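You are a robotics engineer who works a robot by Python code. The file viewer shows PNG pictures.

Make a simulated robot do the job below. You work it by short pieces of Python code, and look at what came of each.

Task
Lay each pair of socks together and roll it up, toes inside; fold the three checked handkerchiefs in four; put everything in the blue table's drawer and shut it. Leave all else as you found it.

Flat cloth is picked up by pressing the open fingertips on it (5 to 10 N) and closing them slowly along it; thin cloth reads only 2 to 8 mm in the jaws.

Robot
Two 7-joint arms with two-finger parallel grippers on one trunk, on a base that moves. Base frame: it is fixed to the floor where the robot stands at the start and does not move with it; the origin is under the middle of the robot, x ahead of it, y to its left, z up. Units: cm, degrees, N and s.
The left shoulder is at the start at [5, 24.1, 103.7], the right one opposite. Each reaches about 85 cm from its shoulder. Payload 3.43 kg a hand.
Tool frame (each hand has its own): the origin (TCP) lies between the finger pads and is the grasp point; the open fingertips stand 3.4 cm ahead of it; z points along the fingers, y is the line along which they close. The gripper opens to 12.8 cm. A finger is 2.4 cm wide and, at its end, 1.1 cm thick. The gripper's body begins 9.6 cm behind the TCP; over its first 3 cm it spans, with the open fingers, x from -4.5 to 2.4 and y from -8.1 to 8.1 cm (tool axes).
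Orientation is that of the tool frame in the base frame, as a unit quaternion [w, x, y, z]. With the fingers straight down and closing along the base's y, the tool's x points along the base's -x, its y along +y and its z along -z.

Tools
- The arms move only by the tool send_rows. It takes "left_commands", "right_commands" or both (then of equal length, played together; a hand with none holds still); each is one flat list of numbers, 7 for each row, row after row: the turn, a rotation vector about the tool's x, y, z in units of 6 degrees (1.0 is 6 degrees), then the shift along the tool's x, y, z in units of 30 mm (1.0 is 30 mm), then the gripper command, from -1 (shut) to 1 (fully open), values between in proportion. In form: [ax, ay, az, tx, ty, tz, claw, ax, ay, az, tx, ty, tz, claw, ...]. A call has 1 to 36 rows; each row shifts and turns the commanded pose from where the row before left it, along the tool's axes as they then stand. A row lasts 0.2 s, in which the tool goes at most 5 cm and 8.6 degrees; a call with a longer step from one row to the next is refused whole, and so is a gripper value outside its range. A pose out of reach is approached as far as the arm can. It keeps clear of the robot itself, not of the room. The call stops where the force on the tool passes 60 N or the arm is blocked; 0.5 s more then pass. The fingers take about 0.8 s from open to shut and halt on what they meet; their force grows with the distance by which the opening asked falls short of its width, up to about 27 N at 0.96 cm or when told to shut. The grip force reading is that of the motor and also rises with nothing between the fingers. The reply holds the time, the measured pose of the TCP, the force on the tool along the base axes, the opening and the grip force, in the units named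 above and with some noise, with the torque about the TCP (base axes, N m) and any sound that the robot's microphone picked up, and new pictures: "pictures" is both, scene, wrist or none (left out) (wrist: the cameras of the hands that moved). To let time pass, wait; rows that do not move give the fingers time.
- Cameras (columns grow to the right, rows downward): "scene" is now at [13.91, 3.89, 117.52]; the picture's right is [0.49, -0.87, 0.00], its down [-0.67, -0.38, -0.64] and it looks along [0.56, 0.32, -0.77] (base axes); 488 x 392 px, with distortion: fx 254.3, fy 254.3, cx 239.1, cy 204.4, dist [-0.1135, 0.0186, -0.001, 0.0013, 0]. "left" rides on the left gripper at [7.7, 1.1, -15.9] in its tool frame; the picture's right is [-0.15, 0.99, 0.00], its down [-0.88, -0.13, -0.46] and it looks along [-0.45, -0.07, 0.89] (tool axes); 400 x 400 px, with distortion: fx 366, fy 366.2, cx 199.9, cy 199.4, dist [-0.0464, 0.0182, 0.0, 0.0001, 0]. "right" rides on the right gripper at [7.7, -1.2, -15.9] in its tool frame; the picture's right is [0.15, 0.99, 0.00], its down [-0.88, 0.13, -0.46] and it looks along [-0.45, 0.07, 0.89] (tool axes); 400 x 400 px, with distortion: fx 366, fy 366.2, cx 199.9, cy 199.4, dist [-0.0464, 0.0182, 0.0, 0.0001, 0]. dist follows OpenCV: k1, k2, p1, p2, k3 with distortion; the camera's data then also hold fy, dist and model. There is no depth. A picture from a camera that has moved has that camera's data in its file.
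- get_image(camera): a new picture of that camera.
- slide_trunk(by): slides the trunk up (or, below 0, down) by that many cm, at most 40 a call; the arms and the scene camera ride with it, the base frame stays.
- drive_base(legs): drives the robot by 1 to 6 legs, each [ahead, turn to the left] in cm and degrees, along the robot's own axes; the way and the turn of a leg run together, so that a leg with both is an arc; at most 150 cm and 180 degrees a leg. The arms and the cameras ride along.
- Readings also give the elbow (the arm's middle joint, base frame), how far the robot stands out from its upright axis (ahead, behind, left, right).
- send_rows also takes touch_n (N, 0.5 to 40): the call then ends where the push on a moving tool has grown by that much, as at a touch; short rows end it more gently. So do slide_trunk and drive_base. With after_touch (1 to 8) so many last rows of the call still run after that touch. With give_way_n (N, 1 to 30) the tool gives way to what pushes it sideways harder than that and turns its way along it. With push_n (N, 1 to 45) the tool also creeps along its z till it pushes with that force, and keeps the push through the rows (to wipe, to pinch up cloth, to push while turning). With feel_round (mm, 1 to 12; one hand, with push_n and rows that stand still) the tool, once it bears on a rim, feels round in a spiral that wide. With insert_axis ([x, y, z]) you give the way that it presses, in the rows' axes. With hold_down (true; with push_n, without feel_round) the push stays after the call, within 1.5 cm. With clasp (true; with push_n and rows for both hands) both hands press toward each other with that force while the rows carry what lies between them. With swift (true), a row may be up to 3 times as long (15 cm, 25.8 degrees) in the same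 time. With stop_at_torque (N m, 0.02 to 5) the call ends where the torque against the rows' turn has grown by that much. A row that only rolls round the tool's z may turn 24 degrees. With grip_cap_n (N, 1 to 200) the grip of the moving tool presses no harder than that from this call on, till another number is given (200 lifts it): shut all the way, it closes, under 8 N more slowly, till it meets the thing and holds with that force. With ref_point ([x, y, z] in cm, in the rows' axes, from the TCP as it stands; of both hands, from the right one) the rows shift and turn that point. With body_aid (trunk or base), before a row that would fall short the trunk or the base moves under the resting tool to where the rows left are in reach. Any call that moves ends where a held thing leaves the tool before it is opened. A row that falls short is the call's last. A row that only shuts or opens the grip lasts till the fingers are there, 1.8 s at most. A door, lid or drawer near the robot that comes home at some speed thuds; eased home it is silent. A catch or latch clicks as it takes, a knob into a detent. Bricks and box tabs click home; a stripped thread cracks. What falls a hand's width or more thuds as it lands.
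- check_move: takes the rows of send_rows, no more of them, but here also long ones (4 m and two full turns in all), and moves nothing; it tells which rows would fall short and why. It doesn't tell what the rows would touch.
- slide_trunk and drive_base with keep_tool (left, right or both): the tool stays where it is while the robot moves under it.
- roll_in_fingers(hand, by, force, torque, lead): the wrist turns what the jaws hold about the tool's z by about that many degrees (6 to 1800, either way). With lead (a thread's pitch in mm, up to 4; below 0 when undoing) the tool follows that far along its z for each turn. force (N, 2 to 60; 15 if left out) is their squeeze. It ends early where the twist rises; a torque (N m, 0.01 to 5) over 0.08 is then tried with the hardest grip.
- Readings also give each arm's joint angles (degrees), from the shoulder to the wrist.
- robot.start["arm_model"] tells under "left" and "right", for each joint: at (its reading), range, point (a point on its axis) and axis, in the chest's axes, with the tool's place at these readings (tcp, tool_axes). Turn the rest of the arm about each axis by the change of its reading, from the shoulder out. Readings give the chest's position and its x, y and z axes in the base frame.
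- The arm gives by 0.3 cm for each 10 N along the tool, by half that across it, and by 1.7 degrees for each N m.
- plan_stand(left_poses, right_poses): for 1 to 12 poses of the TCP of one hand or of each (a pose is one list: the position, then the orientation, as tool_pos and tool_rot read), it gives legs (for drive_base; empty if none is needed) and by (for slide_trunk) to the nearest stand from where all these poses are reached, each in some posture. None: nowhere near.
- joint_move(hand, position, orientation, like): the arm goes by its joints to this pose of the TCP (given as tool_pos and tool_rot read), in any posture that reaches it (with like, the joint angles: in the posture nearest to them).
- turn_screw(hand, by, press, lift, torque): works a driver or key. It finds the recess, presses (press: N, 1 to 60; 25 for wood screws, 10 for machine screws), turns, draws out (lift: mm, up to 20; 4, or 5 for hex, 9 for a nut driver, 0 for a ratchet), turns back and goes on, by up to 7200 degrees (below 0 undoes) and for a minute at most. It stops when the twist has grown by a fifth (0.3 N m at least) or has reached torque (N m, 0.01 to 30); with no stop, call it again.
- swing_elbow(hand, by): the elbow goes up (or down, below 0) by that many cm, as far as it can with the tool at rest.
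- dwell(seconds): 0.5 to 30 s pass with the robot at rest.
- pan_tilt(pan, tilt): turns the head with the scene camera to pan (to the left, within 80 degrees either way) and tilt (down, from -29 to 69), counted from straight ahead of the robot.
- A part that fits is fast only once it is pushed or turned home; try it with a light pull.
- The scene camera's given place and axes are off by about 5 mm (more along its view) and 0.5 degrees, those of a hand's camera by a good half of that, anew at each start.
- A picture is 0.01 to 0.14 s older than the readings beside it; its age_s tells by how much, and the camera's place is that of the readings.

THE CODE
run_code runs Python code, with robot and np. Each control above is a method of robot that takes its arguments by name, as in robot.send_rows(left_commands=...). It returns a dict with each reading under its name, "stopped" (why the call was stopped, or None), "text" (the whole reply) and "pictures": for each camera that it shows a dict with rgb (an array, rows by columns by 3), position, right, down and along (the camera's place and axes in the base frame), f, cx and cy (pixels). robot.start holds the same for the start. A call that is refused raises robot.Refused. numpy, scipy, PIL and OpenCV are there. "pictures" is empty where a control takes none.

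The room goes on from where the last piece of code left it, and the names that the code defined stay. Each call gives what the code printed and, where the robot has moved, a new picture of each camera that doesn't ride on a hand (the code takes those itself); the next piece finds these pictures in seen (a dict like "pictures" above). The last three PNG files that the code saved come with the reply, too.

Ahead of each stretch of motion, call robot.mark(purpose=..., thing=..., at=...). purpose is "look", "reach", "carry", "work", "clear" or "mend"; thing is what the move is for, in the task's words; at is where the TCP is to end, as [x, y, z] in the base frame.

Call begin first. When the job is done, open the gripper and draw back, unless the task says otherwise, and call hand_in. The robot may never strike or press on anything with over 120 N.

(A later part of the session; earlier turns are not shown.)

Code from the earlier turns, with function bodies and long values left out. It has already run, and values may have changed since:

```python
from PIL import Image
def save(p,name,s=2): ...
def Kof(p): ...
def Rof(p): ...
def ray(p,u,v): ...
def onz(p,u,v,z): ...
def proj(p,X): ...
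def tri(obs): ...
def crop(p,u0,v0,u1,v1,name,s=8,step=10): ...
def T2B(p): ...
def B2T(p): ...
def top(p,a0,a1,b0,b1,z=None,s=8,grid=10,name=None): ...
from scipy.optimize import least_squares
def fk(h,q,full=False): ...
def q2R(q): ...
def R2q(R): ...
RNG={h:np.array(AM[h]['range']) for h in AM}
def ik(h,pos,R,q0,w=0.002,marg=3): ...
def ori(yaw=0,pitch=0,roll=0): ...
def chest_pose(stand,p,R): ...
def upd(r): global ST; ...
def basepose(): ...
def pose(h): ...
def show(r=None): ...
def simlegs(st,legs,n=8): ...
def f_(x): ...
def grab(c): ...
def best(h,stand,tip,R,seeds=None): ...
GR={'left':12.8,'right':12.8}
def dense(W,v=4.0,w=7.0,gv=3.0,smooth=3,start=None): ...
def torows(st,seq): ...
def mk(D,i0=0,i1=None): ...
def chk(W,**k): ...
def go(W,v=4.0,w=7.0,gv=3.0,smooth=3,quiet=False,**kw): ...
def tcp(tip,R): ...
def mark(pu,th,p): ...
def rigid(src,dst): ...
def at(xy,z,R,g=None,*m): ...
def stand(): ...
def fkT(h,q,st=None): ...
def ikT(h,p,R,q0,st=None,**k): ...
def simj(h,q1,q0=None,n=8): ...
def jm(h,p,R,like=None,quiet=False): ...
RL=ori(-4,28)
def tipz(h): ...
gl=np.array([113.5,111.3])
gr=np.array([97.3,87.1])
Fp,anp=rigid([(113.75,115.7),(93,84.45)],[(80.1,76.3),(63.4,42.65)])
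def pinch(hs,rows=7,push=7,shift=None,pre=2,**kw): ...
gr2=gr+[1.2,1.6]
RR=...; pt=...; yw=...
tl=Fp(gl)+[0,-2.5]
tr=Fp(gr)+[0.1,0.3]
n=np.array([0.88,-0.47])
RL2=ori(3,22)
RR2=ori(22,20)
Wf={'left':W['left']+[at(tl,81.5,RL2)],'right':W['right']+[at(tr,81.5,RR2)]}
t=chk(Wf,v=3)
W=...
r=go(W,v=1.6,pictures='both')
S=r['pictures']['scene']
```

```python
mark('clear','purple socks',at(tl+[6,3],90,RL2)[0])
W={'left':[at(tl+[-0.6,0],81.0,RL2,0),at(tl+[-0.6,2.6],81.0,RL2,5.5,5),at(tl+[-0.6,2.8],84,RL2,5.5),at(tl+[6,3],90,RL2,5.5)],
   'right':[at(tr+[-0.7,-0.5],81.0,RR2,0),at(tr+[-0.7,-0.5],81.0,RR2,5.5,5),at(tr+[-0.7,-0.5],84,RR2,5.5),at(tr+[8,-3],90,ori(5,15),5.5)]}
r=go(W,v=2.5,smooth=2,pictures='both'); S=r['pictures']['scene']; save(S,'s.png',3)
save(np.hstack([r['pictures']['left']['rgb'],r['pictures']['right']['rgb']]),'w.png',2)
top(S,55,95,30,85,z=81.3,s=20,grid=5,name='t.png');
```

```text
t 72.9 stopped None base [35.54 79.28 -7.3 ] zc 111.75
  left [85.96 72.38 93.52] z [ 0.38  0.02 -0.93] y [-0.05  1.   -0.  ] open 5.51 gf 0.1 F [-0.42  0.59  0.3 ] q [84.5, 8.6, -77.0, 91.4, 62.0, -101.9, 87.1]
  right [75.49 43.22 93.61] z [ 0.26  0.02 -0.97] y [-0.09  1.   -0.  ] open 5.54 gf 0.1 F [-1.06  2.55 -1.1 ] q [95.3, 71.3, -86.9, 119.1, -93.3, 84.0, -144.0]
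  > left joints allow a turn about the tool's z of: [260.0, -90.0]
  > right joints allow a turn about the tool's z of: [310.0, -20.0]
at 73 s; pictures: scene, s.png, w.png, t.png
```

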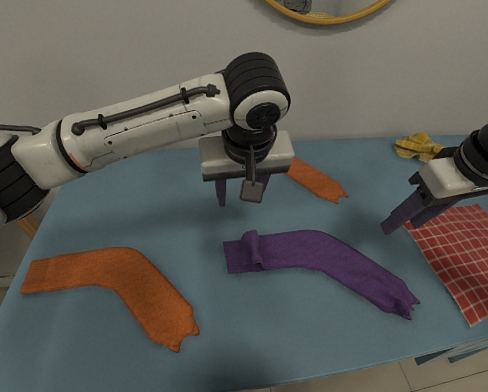

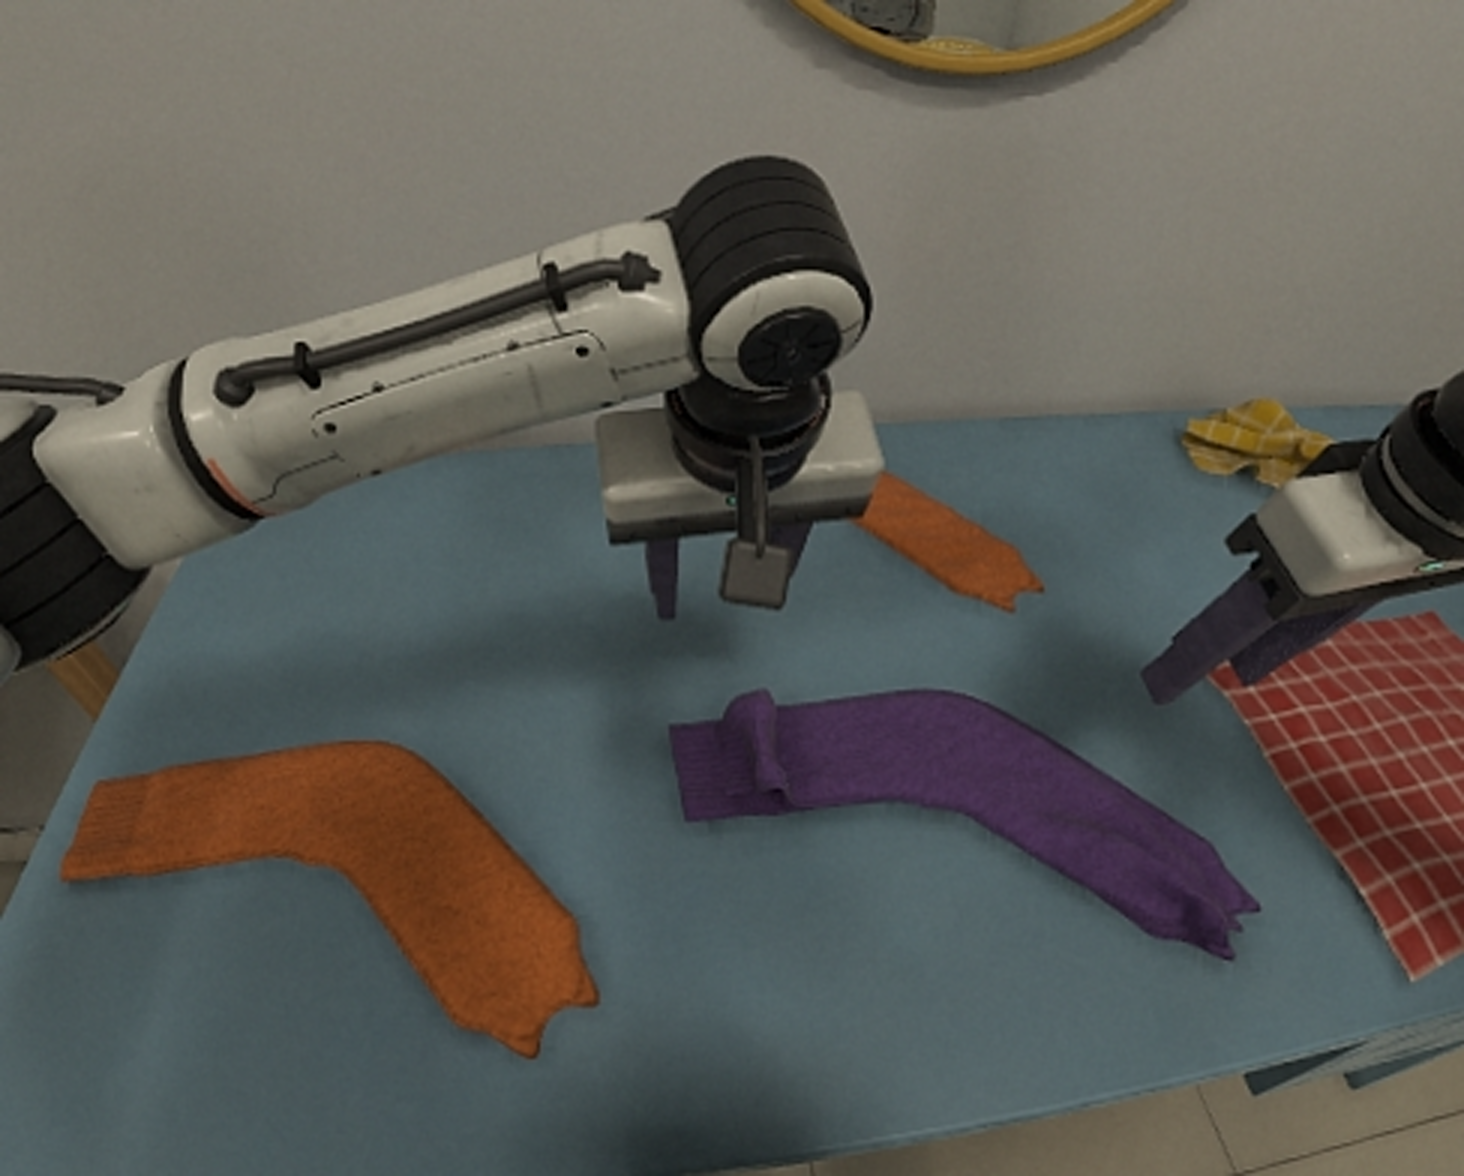

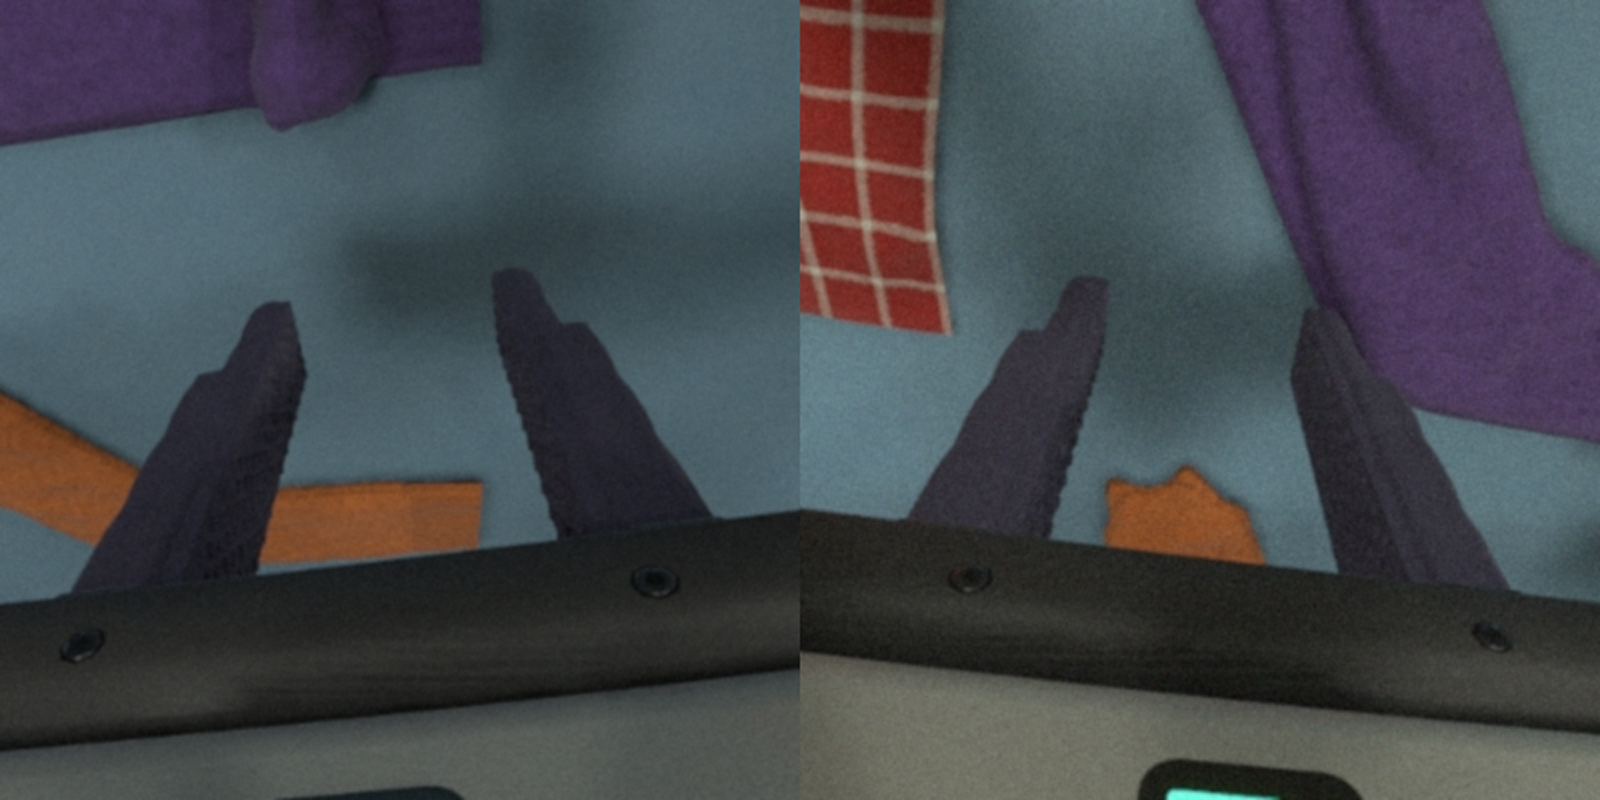

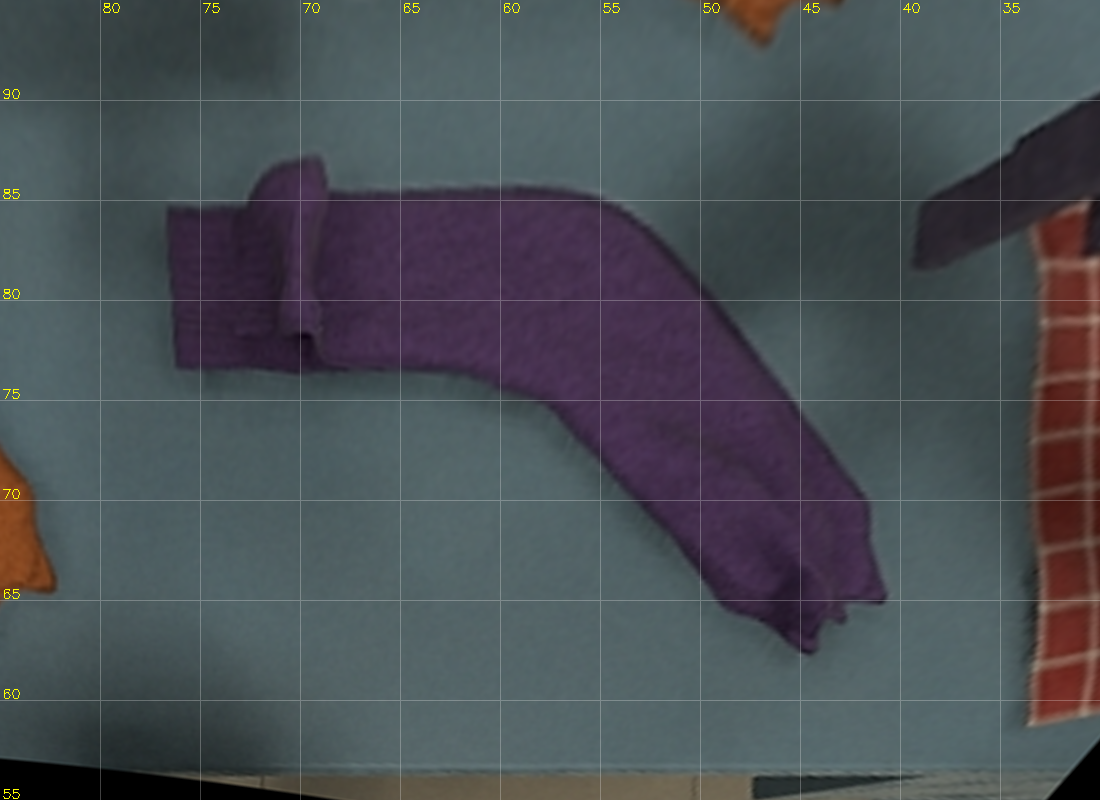

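```python
Wl=r['pictures']['left'];Wr=r['pictures']['right']
Image.fromarray(np.hstack([top(Wl,100,125,60,85,z=80.8,s=24,grid=5),top(Wr,85,110,35,60,z=80.8,s=24,grid=5)])).save('t.png')
Fo,ano=rigid([(113.4,76.1),(93.5,44.7)],[(79.5,118.6),(63.85,83.85)])
gl=np.array([112.6,72.0]); gr=np.array([97.6,47.3]); print(Fo(gl),Fo(gr),ano)
for yl,pl in [(-10,38),(-15,42),(-18,48),(-20,55)]:
    RL=ori(yl,pl)
    t=chk({'left':[at(gl-[2,0],86,RL,4.5),at(gl,83,RL),at(gl,80,RL)]})
    if 'short' not in t: break
print(yl,pl)
for yr,pr in [(15,20),(5,20),(-10,20)]:
    RR=ori(yr,pr)
    t=chk({'right':[at(gr-[2,0],86,RR,4.5),at(gr,83,RR),at(gr,80,RR),at(gr,92,RR),at(Fo(gr)+n*8,92,ori(yr+9,12)),at(Fo(gr),81,ori(yr+9,8))]})
    if 'short' not in t: break
print(yr,pr)
```

```text
[ 79.09 114.  ] [67.73 87.43] 8.119922243491516
10 rows: every row is in reach
-10 38
26 rows: right hand would fall short: row 17, 18, 19, 20, 21, 22, 23, 24, 25, 26 (row 17: the arm would meet the other arm; short by 2.1 cm and 1.0 degrees; another posture of the arm reaches the last pose; with body_aid the robot looks for a place from which the rows are in reach)
26 rows: right hand would fall short: row 17, 18, 19, 20, 21, 22, 23, 24, 25, 26 (row 17: the arm would meet the other arm; short by 2.1 cm and 1.0 degrees; another posture of the arm reaches the last pose; with body_aid the robot looks for a place from which the rows are in reach)
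26 rows: right hand would fall short: row 17, 18, 19, 20, 21, 22, 23, 24, 25, 26 (row 17: the arm would meet the other arm; short by 3.5 cm and 1.0 degrees; another posture of the arm reaches the last pose; with body_aid the robot looks for a place from which the rows are in reach)
-10 20
at 73 s; pictures: scene, t.png
```

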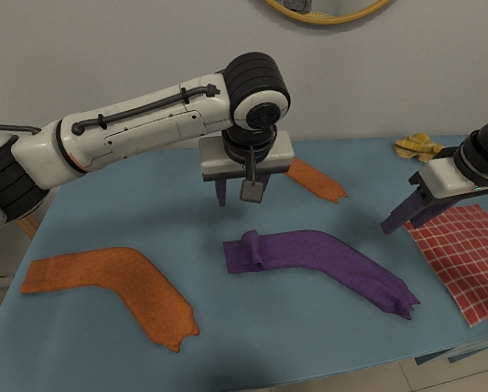

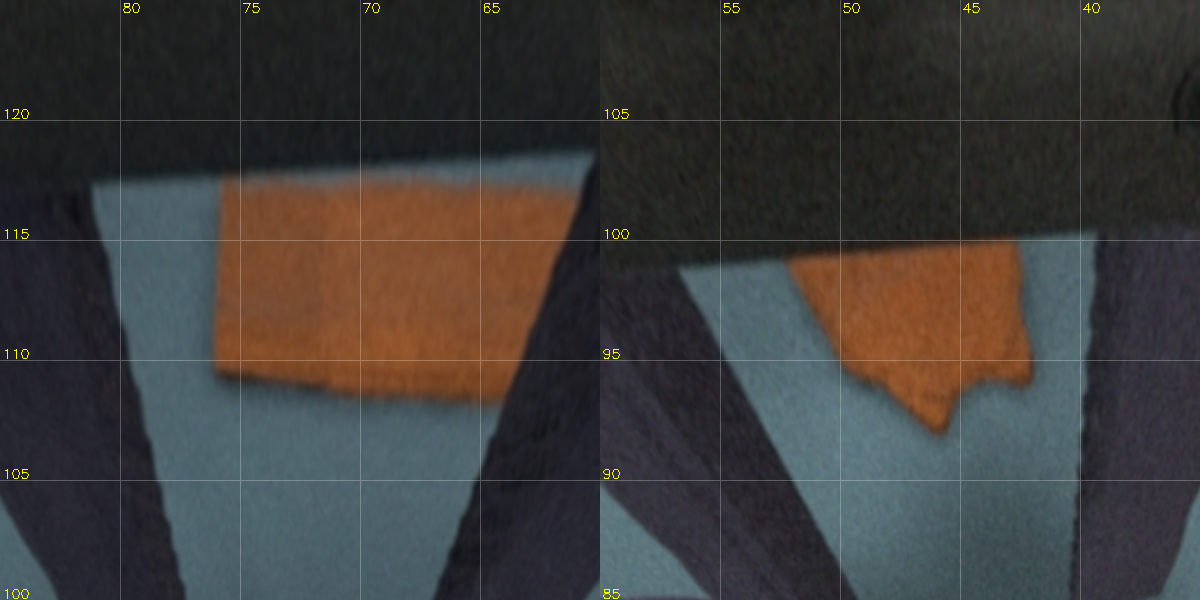

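```python
Fo,ano=rigid([(113.5,75.9),(93.05,44.0)],[(79.5,118.6),(63.85,83.85)])
gl=np.array([112.8,72.2]); gr=np.array([97.0,46.6]); RL=ori(-10,38); RR=ori(15,20)
gl2=gl+[-0.35,-2.0]
tl=Fo(gl2); tr=Fo(gr); RL2=ori(-2,22); RR2=ori(23,8); print(tl,tr,ano)
Wa={'left':[at(gl-[2,0],86,RL,4.2),at(gl,82,RL)],'right':[at(gr-[2,0],86,RR,4.5),at(gr,82,RR)]}
Wb={'left':[at(gl2+[-1,1],87,RL),at(gl2+[-6,10],94,RL),at(tl+n*8,92,RL2),at(tl+n*3.5,87.5,RL2),at(tl+n*0.8,84,RL2),at(tl,81.2,RL2)],
    'right':[at(gr+[-1,1],87,RR),at(gr+[-6,10],94,RR),at(tr+n*8,92,RR2),at(tr+n*3.5,87.5,RR2),at(tr+n*0.8,84,RR2),at(tr,81.2,RR2)]}
t=chk({h:Wa[h]+Wb[h] for h in Wa})
if 'short' not in t:
    mark('reach','far orange sock',at(gl,80.3,RL)[0])
    go(Wa,quiet=True)
    r=go({'left':[at(gl,80.25,RL,None,3)],'right':[at(gr,80.25,RR,None,3)]},smooth=1,pictures='wrist')
    save(np.hstack([r['pictures']['left']['rgb'],r['pictures']['right']['rgb']]),'w.png',2)
```

```text
[ 79.25 112.71] [67.42 87.1 ] 8.417662456970447
26 rows: every row is in reach
t 76.2 stopped None base [35.54 79.28 -7.3 ] zc 111.78
  left [111.48  72.34  83.63] z [ 0.61 -0.11 -0.78] y [0.17 0.99 0.  ] open 4.21 gf 0.1 F [-1.49  1.43  2.3 ] q [78.7, -12.8, -78.1, 14.6, 53.4, -49.0, 33.0]
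  right [96.75 46.5  83.83] z [ 0.33  0.09 -0.94] y [-0.26  0.97 -0.  ] open 4.55 gf 0.1 F [0.08 1.04 2.6 ] q [83.2, 37.5, -89.2, 68.3, -97.2, 65.1, -170.4]
  > left joints allow a turn about the tool's z of: [200.0, -140.0]
  > right joints allow a turn about the tool's z of: [340.0, 0.0]
at 76 s; pictures: scene, w.png
```

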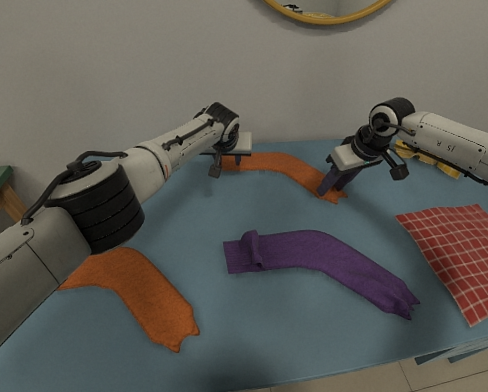

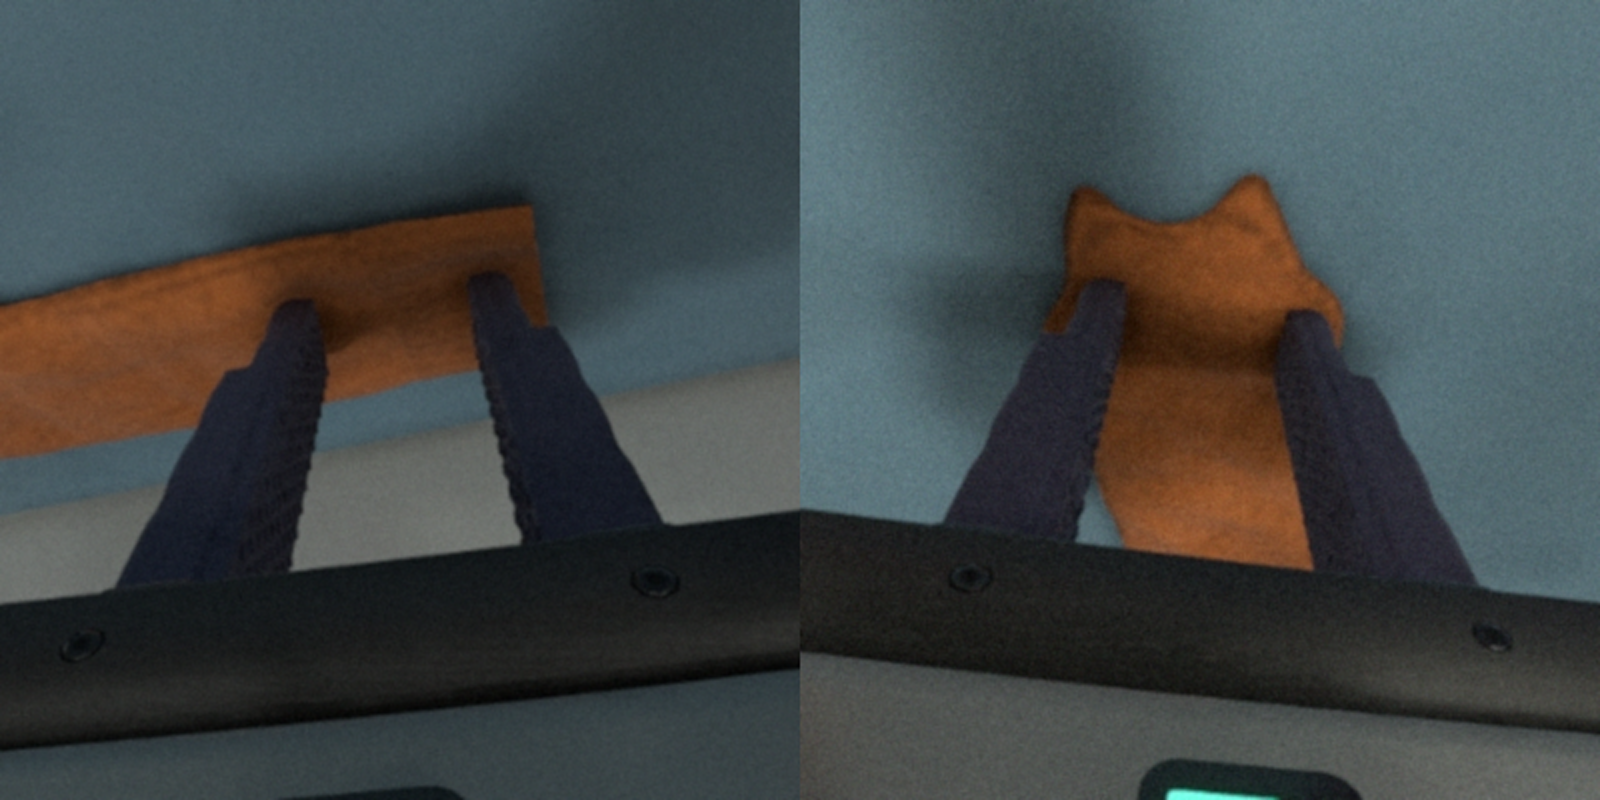

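```python
r=go({'left':[at(gl,80.08,RL,4.2,2),at(gl2,80.08,RL,0,9),at(gl2,80.08,RL,0,3)],'right':[at(gr,80.1,RR,4.5,2),at(gr,80.1,RR,0,9),at(gr,80.1,RR,0,3)]},smooth=1,pictures='wrist')
save(np.hstack([r['pictures']['left']['rgb'],r['pictures']['right']['rgb']]),'w.png',2)
```

```text
t 77.4 stopped None base [35.55 79.29 -7.2 ] zc 111.77
  left [111.43  72.15  83.58] z [ 0.61 -0.11 -0.79] y [0.18 0.98 0.  ] open 2.81 gf 0.1 F [0.41 1.34 6.  ] q [79.3, -15.8, -76.7, 8.5, 54.7, -47.4, 29.3]
  right [96.74 46.65 83.8 ] z [ 0.33  0.09 -0.94] y [-0.26  0.97 -0.  ] open 2.96 gf 0.6 F [-0.37  1.54  4.1 ] q [83.2, 37.3, -89.2, 68.2, -97.2, 65.0, -170.0]
  > left hand out of reach, approached as far as the arm can: row 5 (row 5: the arm is stretched; short by 0.3 cm and 0.0 degrees)
  > left joints allow a turn about the tool's z of: [200.0, -10.0]
  > right joints allow a turn about the tool's z of: [340.0, 0.0]
at 77 s; pictures: scene, w.png
```

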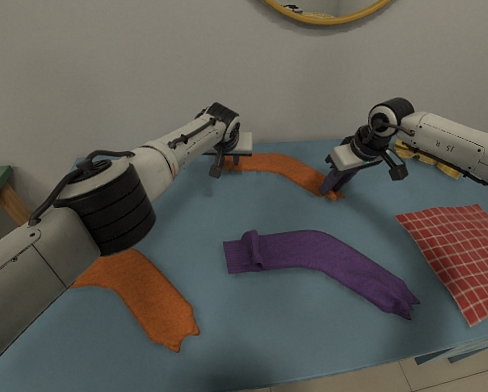

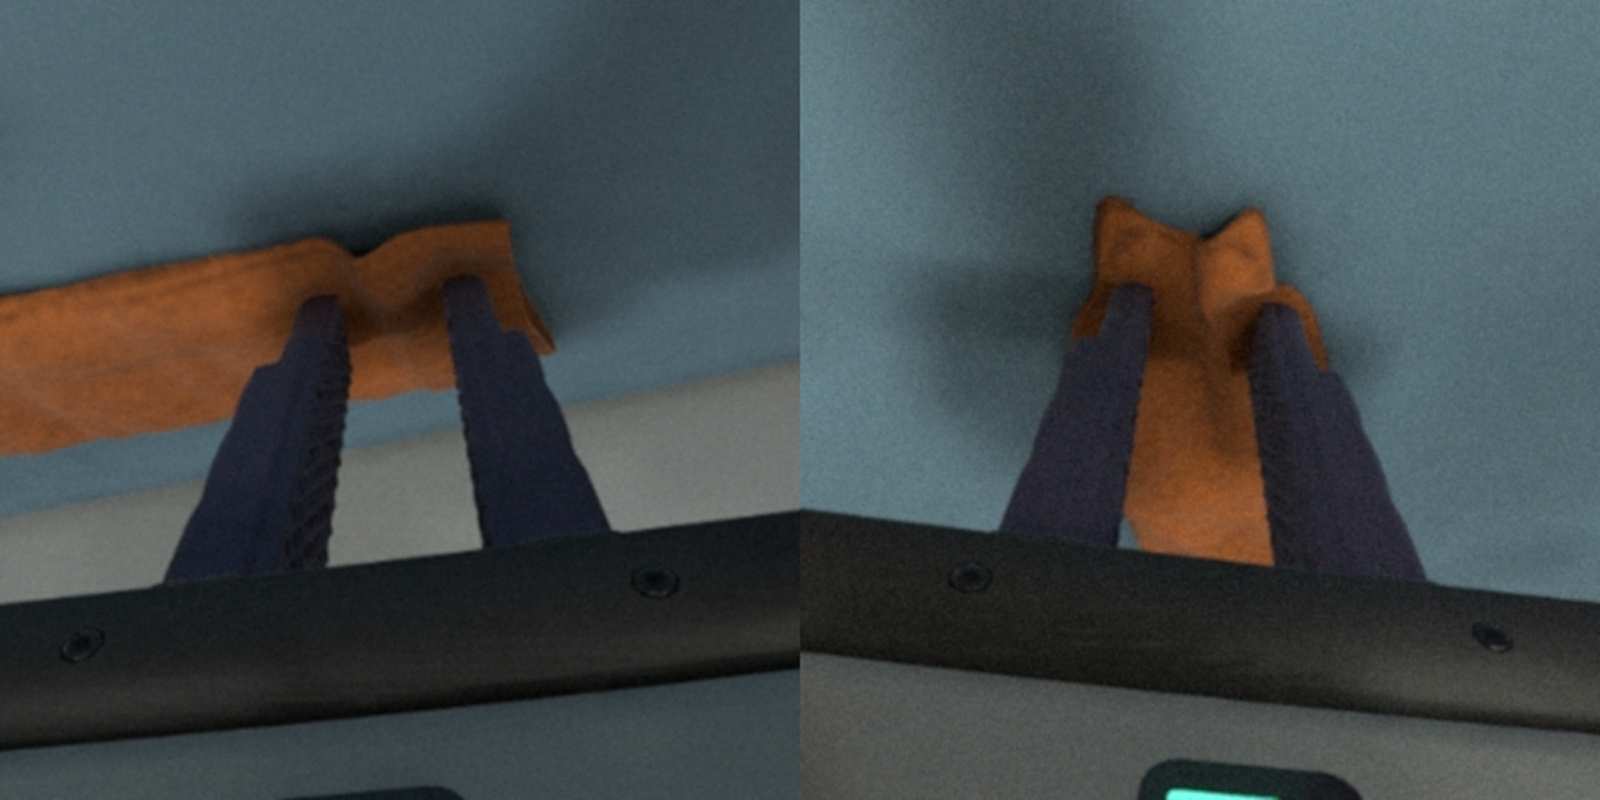

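```python
def go(W,v=4.0,w=7.0,gv=3.0,smooth=3,quiet=False,**kw):
    D=dense(W,v,w,gv,smooth); n=len(next(iter(D.values()))[1]); k=int(np.ceil(n/36)); c=int(np.ceil(n/k)); bad=False
    for i in range(0,n,c):
        r=upd(robot.send_rows(**mk(D,i,i+c),**kw))
        bad=bool(r['stopped']) or 'out of reach' in r['text']
        if bad: break
    for h in D: GR[h]=D[h][1][-1][2]
    r['bad']=bad
    if not quiet or bad: show(r)
    return r
def close(hs,rows=6,down=0.0,to=0.0,**kw):
    """close slowly from the commanded pose, optionally sinking (world down) first"""
    cmd={}
    for h in hs:
        g0=GR[h]/6.4-1; g1=to/6.4-1; R=pose(h)[1]; d=R.T@np.array([0,0,-down])/3; c=[]
        if down: c+=[0,0,0,*d,g0]
        for i in range(rows): c+=[0,0,0,0.004*(-1)**i,0,0,g0+(g1-g0)*(i+1)/rows]
        c+=[0,0,0,0,0,0,g1]
        cmd[h+'_commands']=[float(x) for x in c]; GR[h]=to
    r=upd(robot.send_rows(**cmd,**kw)); show(r); return r
GR['left']=2.8; GR['right']=2.95
r=close(['left','right'],rows=5,pictures='wrist')
save(np.hstack([r['pictures']['left']['rgb'],r['pictures']['right']['rgb']]),'w.png',2)
```

```text
t 89.2 stopped None base [35.54 79.28 -7.3 ] zc 111.73
  left [111.3   71.99  83.58] z [ 0.61 -0.11 -0.79] y [ 0.18  0.98 -0.  ] open 0.29 gf 27.0 F [-0.4   0.37  5.9 ] q [79.1, -14.2, -78.4, 11.9, 55.3, -48.2, 31.1]
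  right [96.75 46.61 83.81] z [ 0.33  0.09 -0.94] y [-0.26  0.97  0.  ] open 0.49 gf 17.2 F [0.31 0.52 5.1 ] q [83.1, 37.3, -89.0, 67.9, -96.9, 65.1, -170.5]
  > left joints allow a turn about the tool's z of: [200.0, -20.0]
  > right joints allow a turn about the tool's z of: [340.0, 0.0]
at 89 s; pictures: scene, w.png
```

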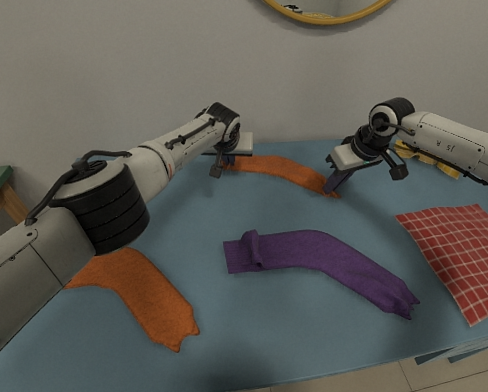

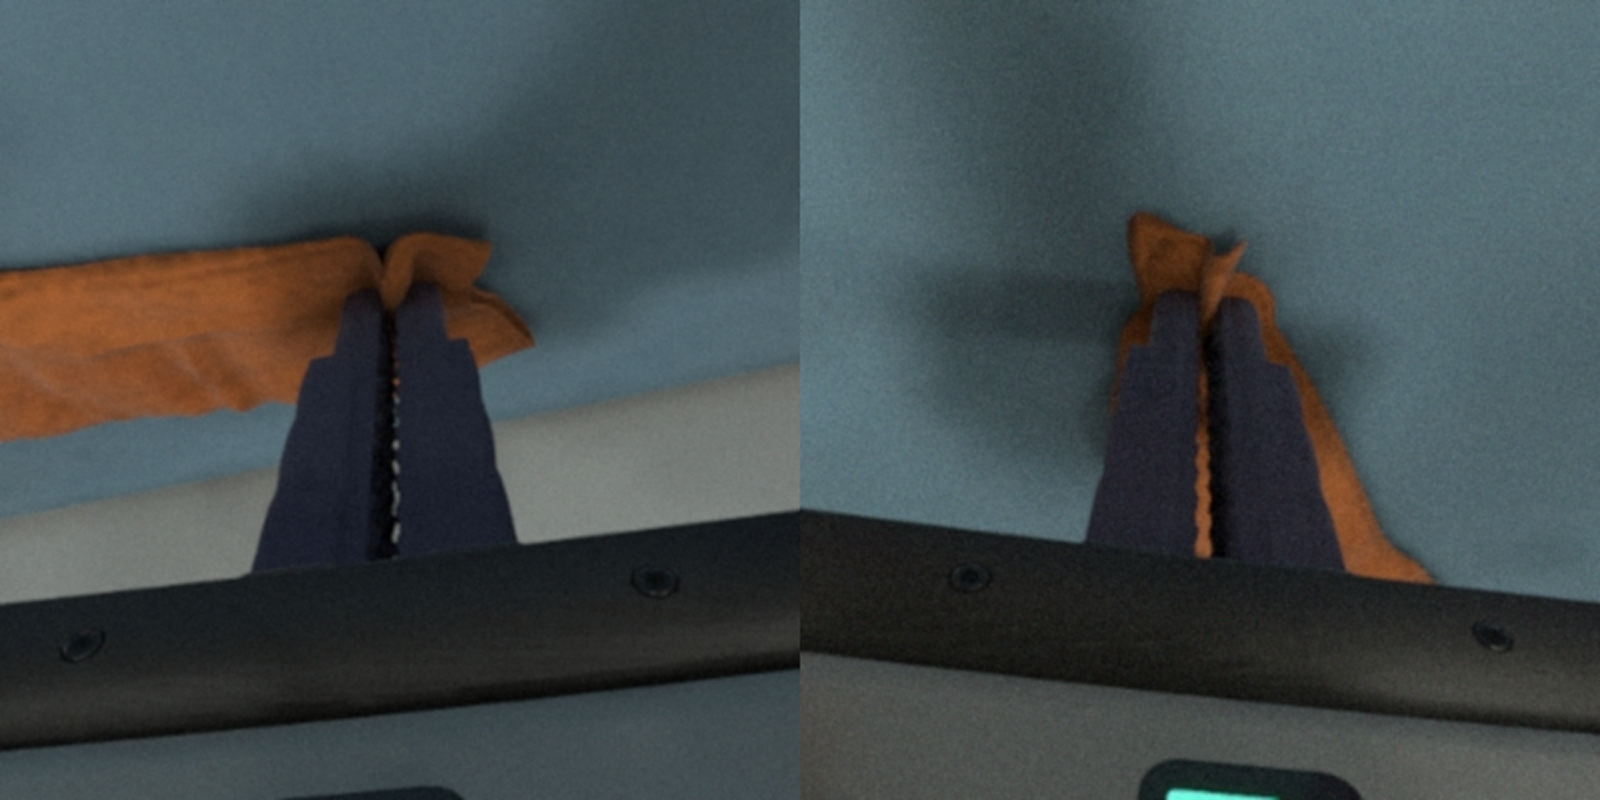

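```python
Wb['left'][0]=at(gl+[-2,0],86,RL)
t=chk(Wb,v=3)
if 'short' not in t:
    mark('carry','orange sock',at(tl,81.2,RL2)[0])
    Wb['left'][3]+=(3,);Wb['left'][4]+=(3,);Wb['left'][5]+=(2,)
    r=go(Wb,v=3,pictures='both'); S=r['pictures']['scene']; save(S,'s.png',3)
    save(np.hstack([r['pictures']['left']['rgb'],r['pictures']['right']['rgb']]),'w.png',2)
    Wl=r['pictures']['left'];Wr=r['pictures']['right']
    Image.fromarray(np.hstack([top(Wl,68,93,98,123,z=81,s=24,grid=5),top(Wr,57,82,75,100,z=81,s=24,grid=5)])).save('t.png')
```

```text
25 rows: every row is in reach
t 95.3 stopped None base [35.55 79.29 -7.2 ] zc 111.71
  left [ 78.68 112.63  84.57] z [ 0.37 -0.01 -0.93] y [ 0.03  1.   -0.  ] open 0.29 gf 26.9 F [-0.44  0.81 -0.7 ] q [70.1, 92.0, -82.0, 130.9, 66.1, -65.8, 49.8]
  right [67.97 87.33 84.35] z [ 0.13  0.05 -0.99] y [-0.39  0.92 -0.01] open 0.46 gf 16.7 F [0.84 1.07 3.  ] q [90.3, -7.3, -97.4, 100.7, -99.2, 81.4, -100.8]
  > left joints allow a turn about the tool's z of: [220.0, -120.0]
  > right joints allow a turn about the tool's z of: [290.0, -70.0]
at 95 s; pictures: scene, s.png, w.png, t.png
```

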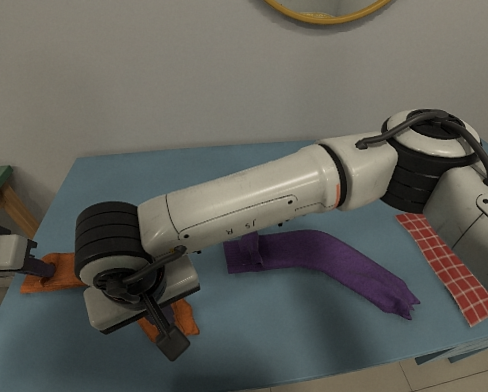

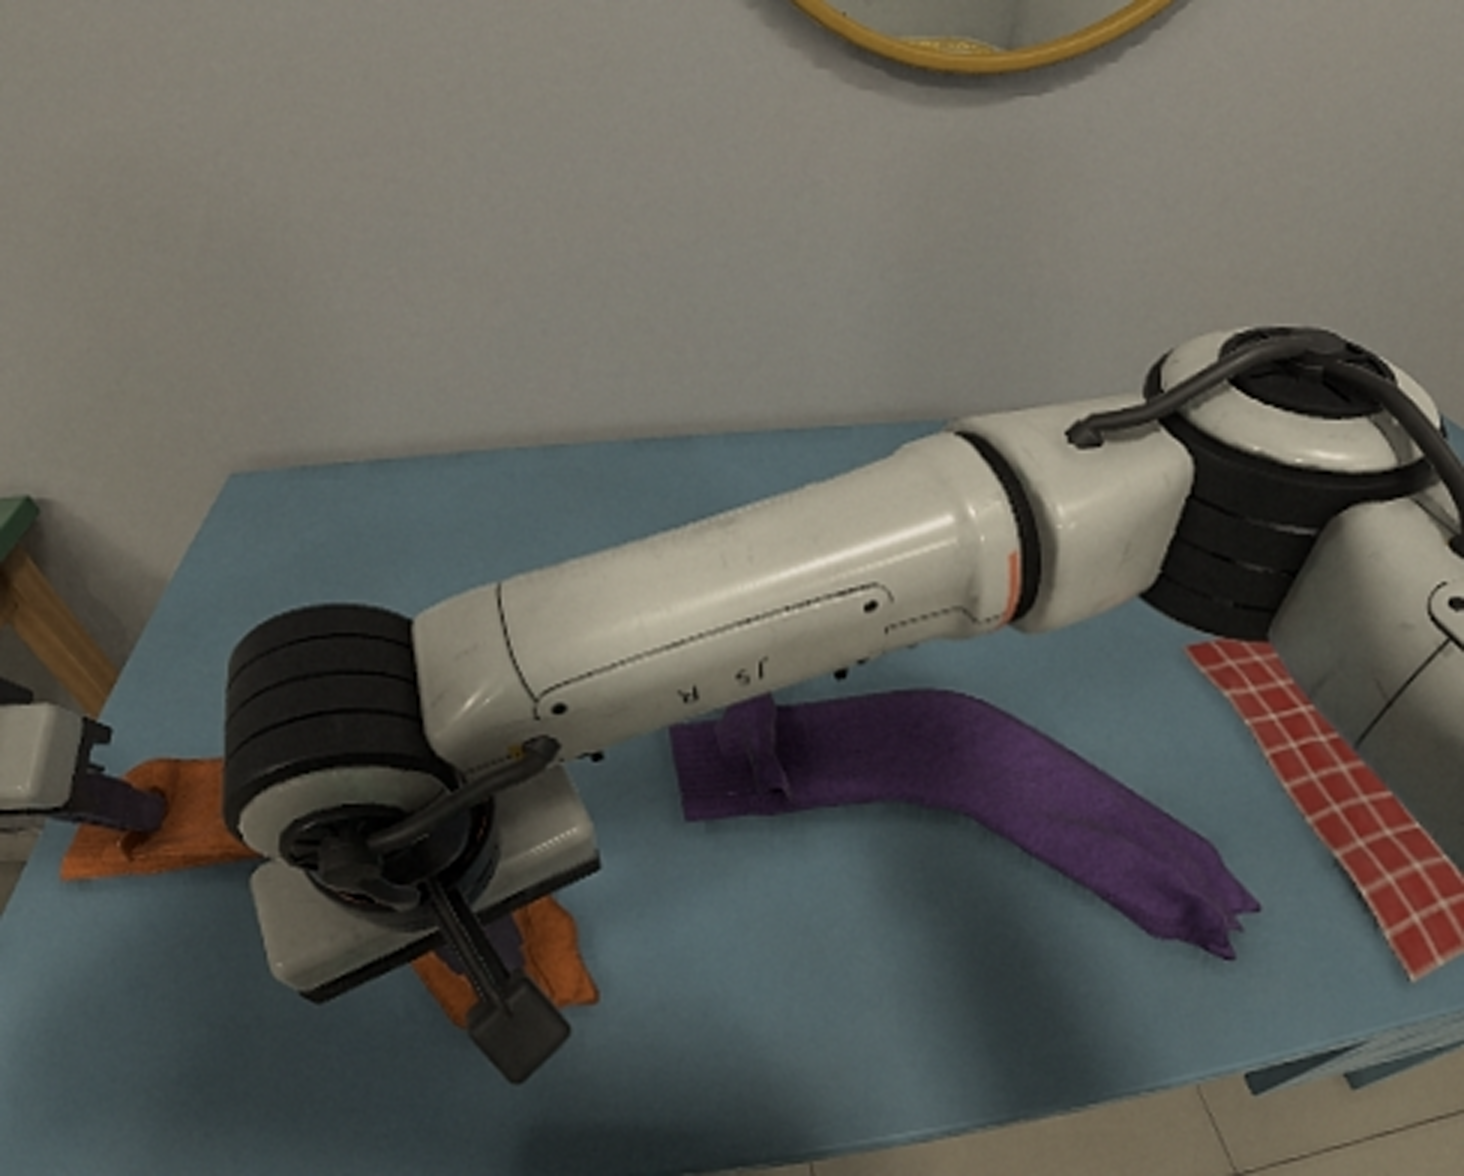

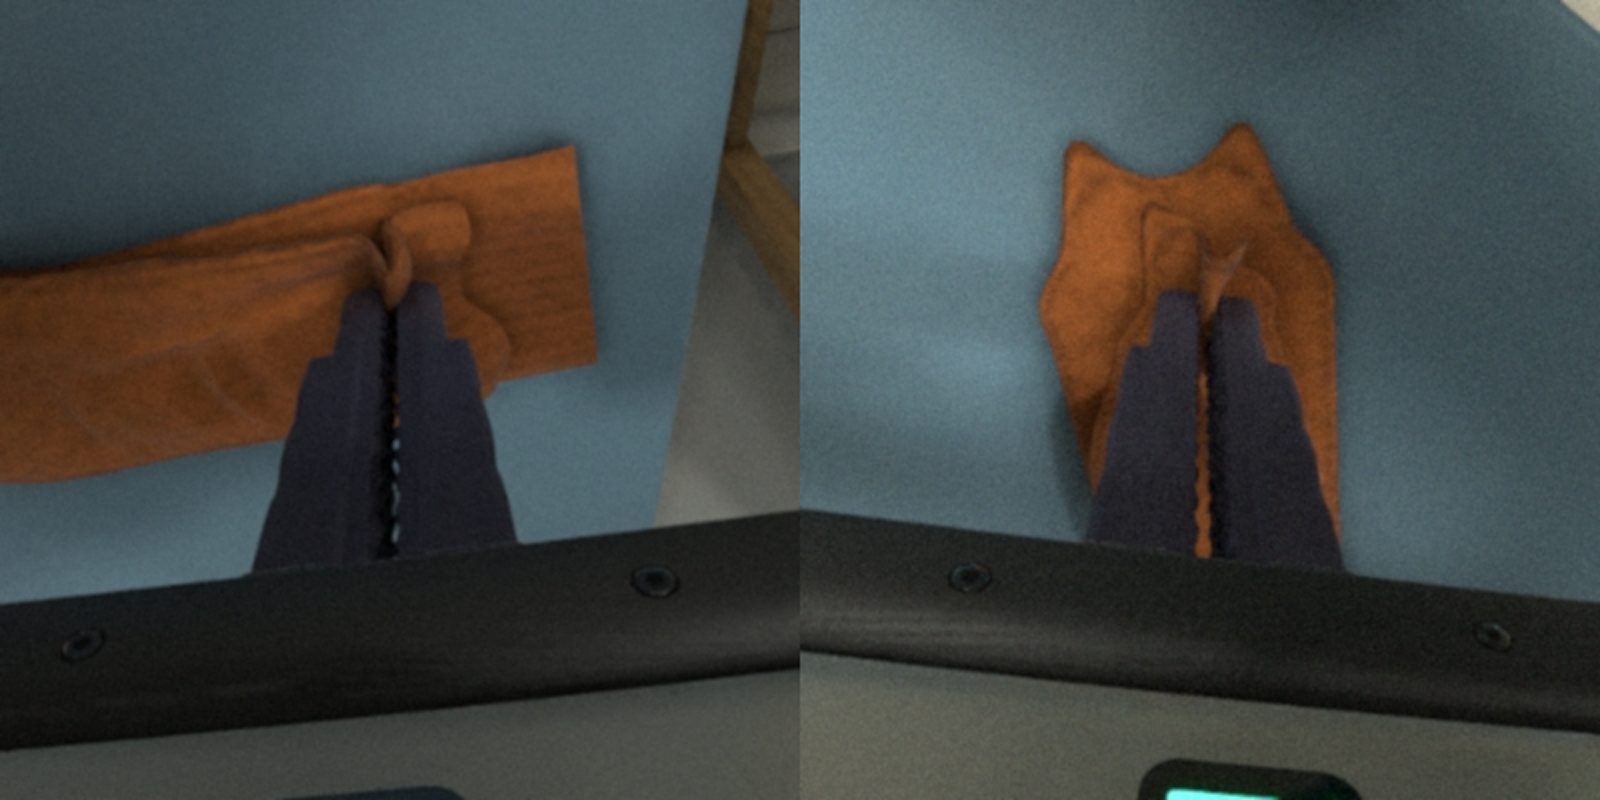

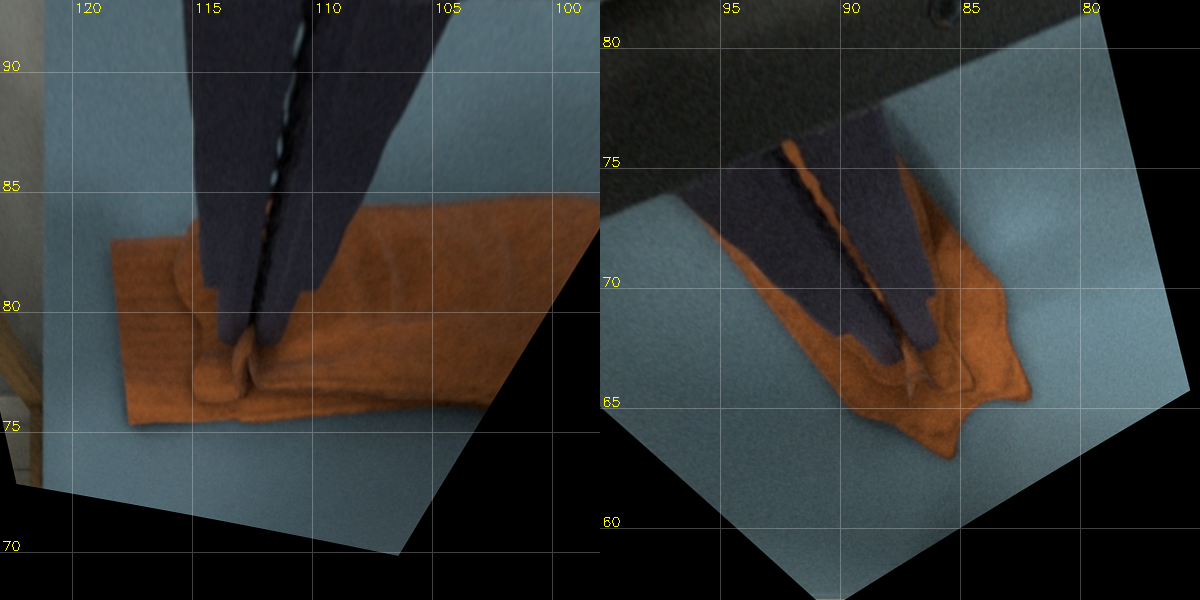

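```python
def dirv(az,dip): return np.array([np.cos(np.radians(dip))*np.cos(np.radians(az)),np.cos(np.radians(dip))*np.sin(np.radians(az)),-np.sin(np.radians(dip))])
def straight(h,p,az,dip,q0,st=None,waz=1.0,wdip=3.0):
    lo,hi=RNG[h][:4,0]+4,RNG[h][:4,1]-4
    def f(q):
        P,R,_=fkT(h,np.r_[q,0,0,0],st); z=R[:,2]
        return np.r_[(P-p)*10,waz*0.1*(np.degrees(np.arctan2(z[1],z[0]))-az),wdip*0.1*(np.degrees(-np.arcsin(z[2]))-dip),0.001*(q-q0[:4])]
    s=least_squares(f,np.clip(np.array(q0[:4],float),lo+.01,hi-.01),bounds=(lo,hi)); q=s.x
    P,R,pts=fkT(h,np.r_[q,0,0,0],st); z=R[:,2]
    # roll sum (j5+j7) at which the closing axis is level
    rl=np.degrees(np.arctan2(R[2,1],R[2,0]))
    return q,np.degrees(np.arctan2(z[1],z[0])),np.degrees(-np.arcsin(z[2])),np.linalg.norm(P-p),pts[3],rl
for st in [stand(),(27,80.4,-7.2,111.7),(20,81.2,-7.2,111.7)]:
    print(st)
    for p,az,dip in [((70,102,94.5),-50,5),((76.8,93.5,93.5),-50,5),((80,98,94),-40,15),((84,100,95),-35,28),((86,100,84),-35,30)]:
        q,a_,d_,e,el,rl=straight('left',np.array(p),az,dip,[20,70,-60,100],st)
        print('  ',p,q.round(),round(a_),round(d_),round(e,2),el.round(),round(rl))
q=straight('left',np.array((76.8,93.5,93.5)),-50,5,[20,70,-60,100])[0]
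for s5 in (0,30,60,90): print(s5,fkT('left',np.r_[q,s5,0,0])[1][2])
```

```text
(np.float64(35.5451819369419), np.float64(79.28802268356614), np.float64(-7.199999999999999), 111.71)
   (70, 102, 94.5) [ 108.  119. -143.  140.] -37 15 7.39 [ 34. 132. 106.] 125
   (76.8, 93.5, 93.5) [ 114.  100. -143.  140.] -53 15 0.02 [ 44. 133. 109.] 116
   (80, 98, 94) [ 110.  103. -136.  137.] -45 15 0.0 [ 42. 133. 108.] 113
   (84, 100, 95) [  0. 107. -23. 131.] -45 28 0.0 [ 49. 132. 120.] 91
   (86, 100, 84) [  95.   83. -129.  118.] -46 30 0.0 [ 53. 132. 111.] 107
(27, 80.4, -7.2, 111.7)
   (70, 102, 94.5) [ 115.  117. -143.  140.] -38 10 0.01 [ 27. 133. 105.] 121
   (76.8, 93.5, 93.5) [ -3.  68. -21. 126.] -48 5 0.0 [ 40. 132.  99.] 122
   (80, 98, 94) [ 34.  84. -55. 122.] -46 15 0.0 [ 43. 134. 108.] 106
   (84, 100, 95) [ 123.   77. -143.  116.] -43 21 0.01 [ 46. 133. 115.] 93
   (86, 100, 84) [  91.   69. -122.  104.] -43 30 0.0 [ 51. 130. 111.] 98
(20, 81.2, -7.2, 111.7)
   (70, 102, 94.5) [ 121.   97. -143.  128.] -42 15 0.02 [ 31. 135. 109.] 107
   (76.8, 93.5, 93.5) [ 25.  65. -44. 113.] -46 5 0.0 [ 39. 131.  99.] 117
   (80, 98, 94) [ 70.  74. -88. 109.] -44 15 0.0 [ 41. 132. 108.] 101
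   (84, 100, 95) [ 122.   61. -143.  103.] -39 27 0.0 [ 46. 129. 119.] 80
   (86, 100, 84) [  90.   59. -120.   90.] -39 30 0.0 [ 49. 128. 111.] 90
0 [-0.42  0.87 -0.27]
30 [-0.8   0.54 -0.27]
60 [-0.96  0.07 -0.27]
90 [-0.87 -0.42 -0.27]
at 95 s; pictures: none, as the robot has not moved
```

```python
tl2=np.array([78.7,112.3]); tr2=tr+[-0.8,-0.5]
mark('clear','orange socks',at(tl2+[0,2],91,RL2)[0])
RH=ori(-50,0)
W={'left':[at(tl2,80.8,RL2,0,2),at(tl2+[0,2.4],80.8,RL2,4.8,5),at(tl2+[0,2.6],84,RL2,4.8),at(tl2+[0,2],91,RL2,4.8)],
   'right':[at(tr2,80.9,RR2,0),at(tr2,80.9,RR2,4.6),at(tr2,84,RR2,4.6),at([65.5,85],87,ori(-10,0),4.6)]}
r=go(W,v=2.5,smooth=2,quiet=True)
mark('reach','toes of the orange socks',[65.3,84.8,84])
r=upd(robot.drive_base(legs=[[-11.5,0]],keep_tool='right')); show(r)
S=r['pictures']['scene']; save(S,'s.png',3); Wr=grab('right'); save(Wr,'w.png',2)
Image.fromarray(np.hstack([top(S,55,90,75,125,z=81,s=16,grid=5),top(Wr,55,90,70,100,z=81,s=16,grid=5)])).save('t.png')
```

```text
t 101.6 stopped None base [23.82 80.42 -7.1 ] zc 111.7
  left [ 67.02 115.64  94.53] z [ 0.38 -0.01 -0.93] y [0.03 1.   0.  ] open 4.64 gf 0.1 F [-0.12  1.65 -0.1 ] q [77.6, 95.8, -67.9, 130.8, 82.9, -79.8, 41.3]
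  right [65.61 84.91 90.32] z [-0. -0. -1.] y [ 0.17  0.99 -0.  ] open 4.47 gf 0.0 F [-1.09  1.92 -0.6 ] q [93.5, -3.8, -89.9, 80.7, -86.5, 90.5, -92.9]
at 102 s; pictures: scene, s.png, w.png, t.png
```

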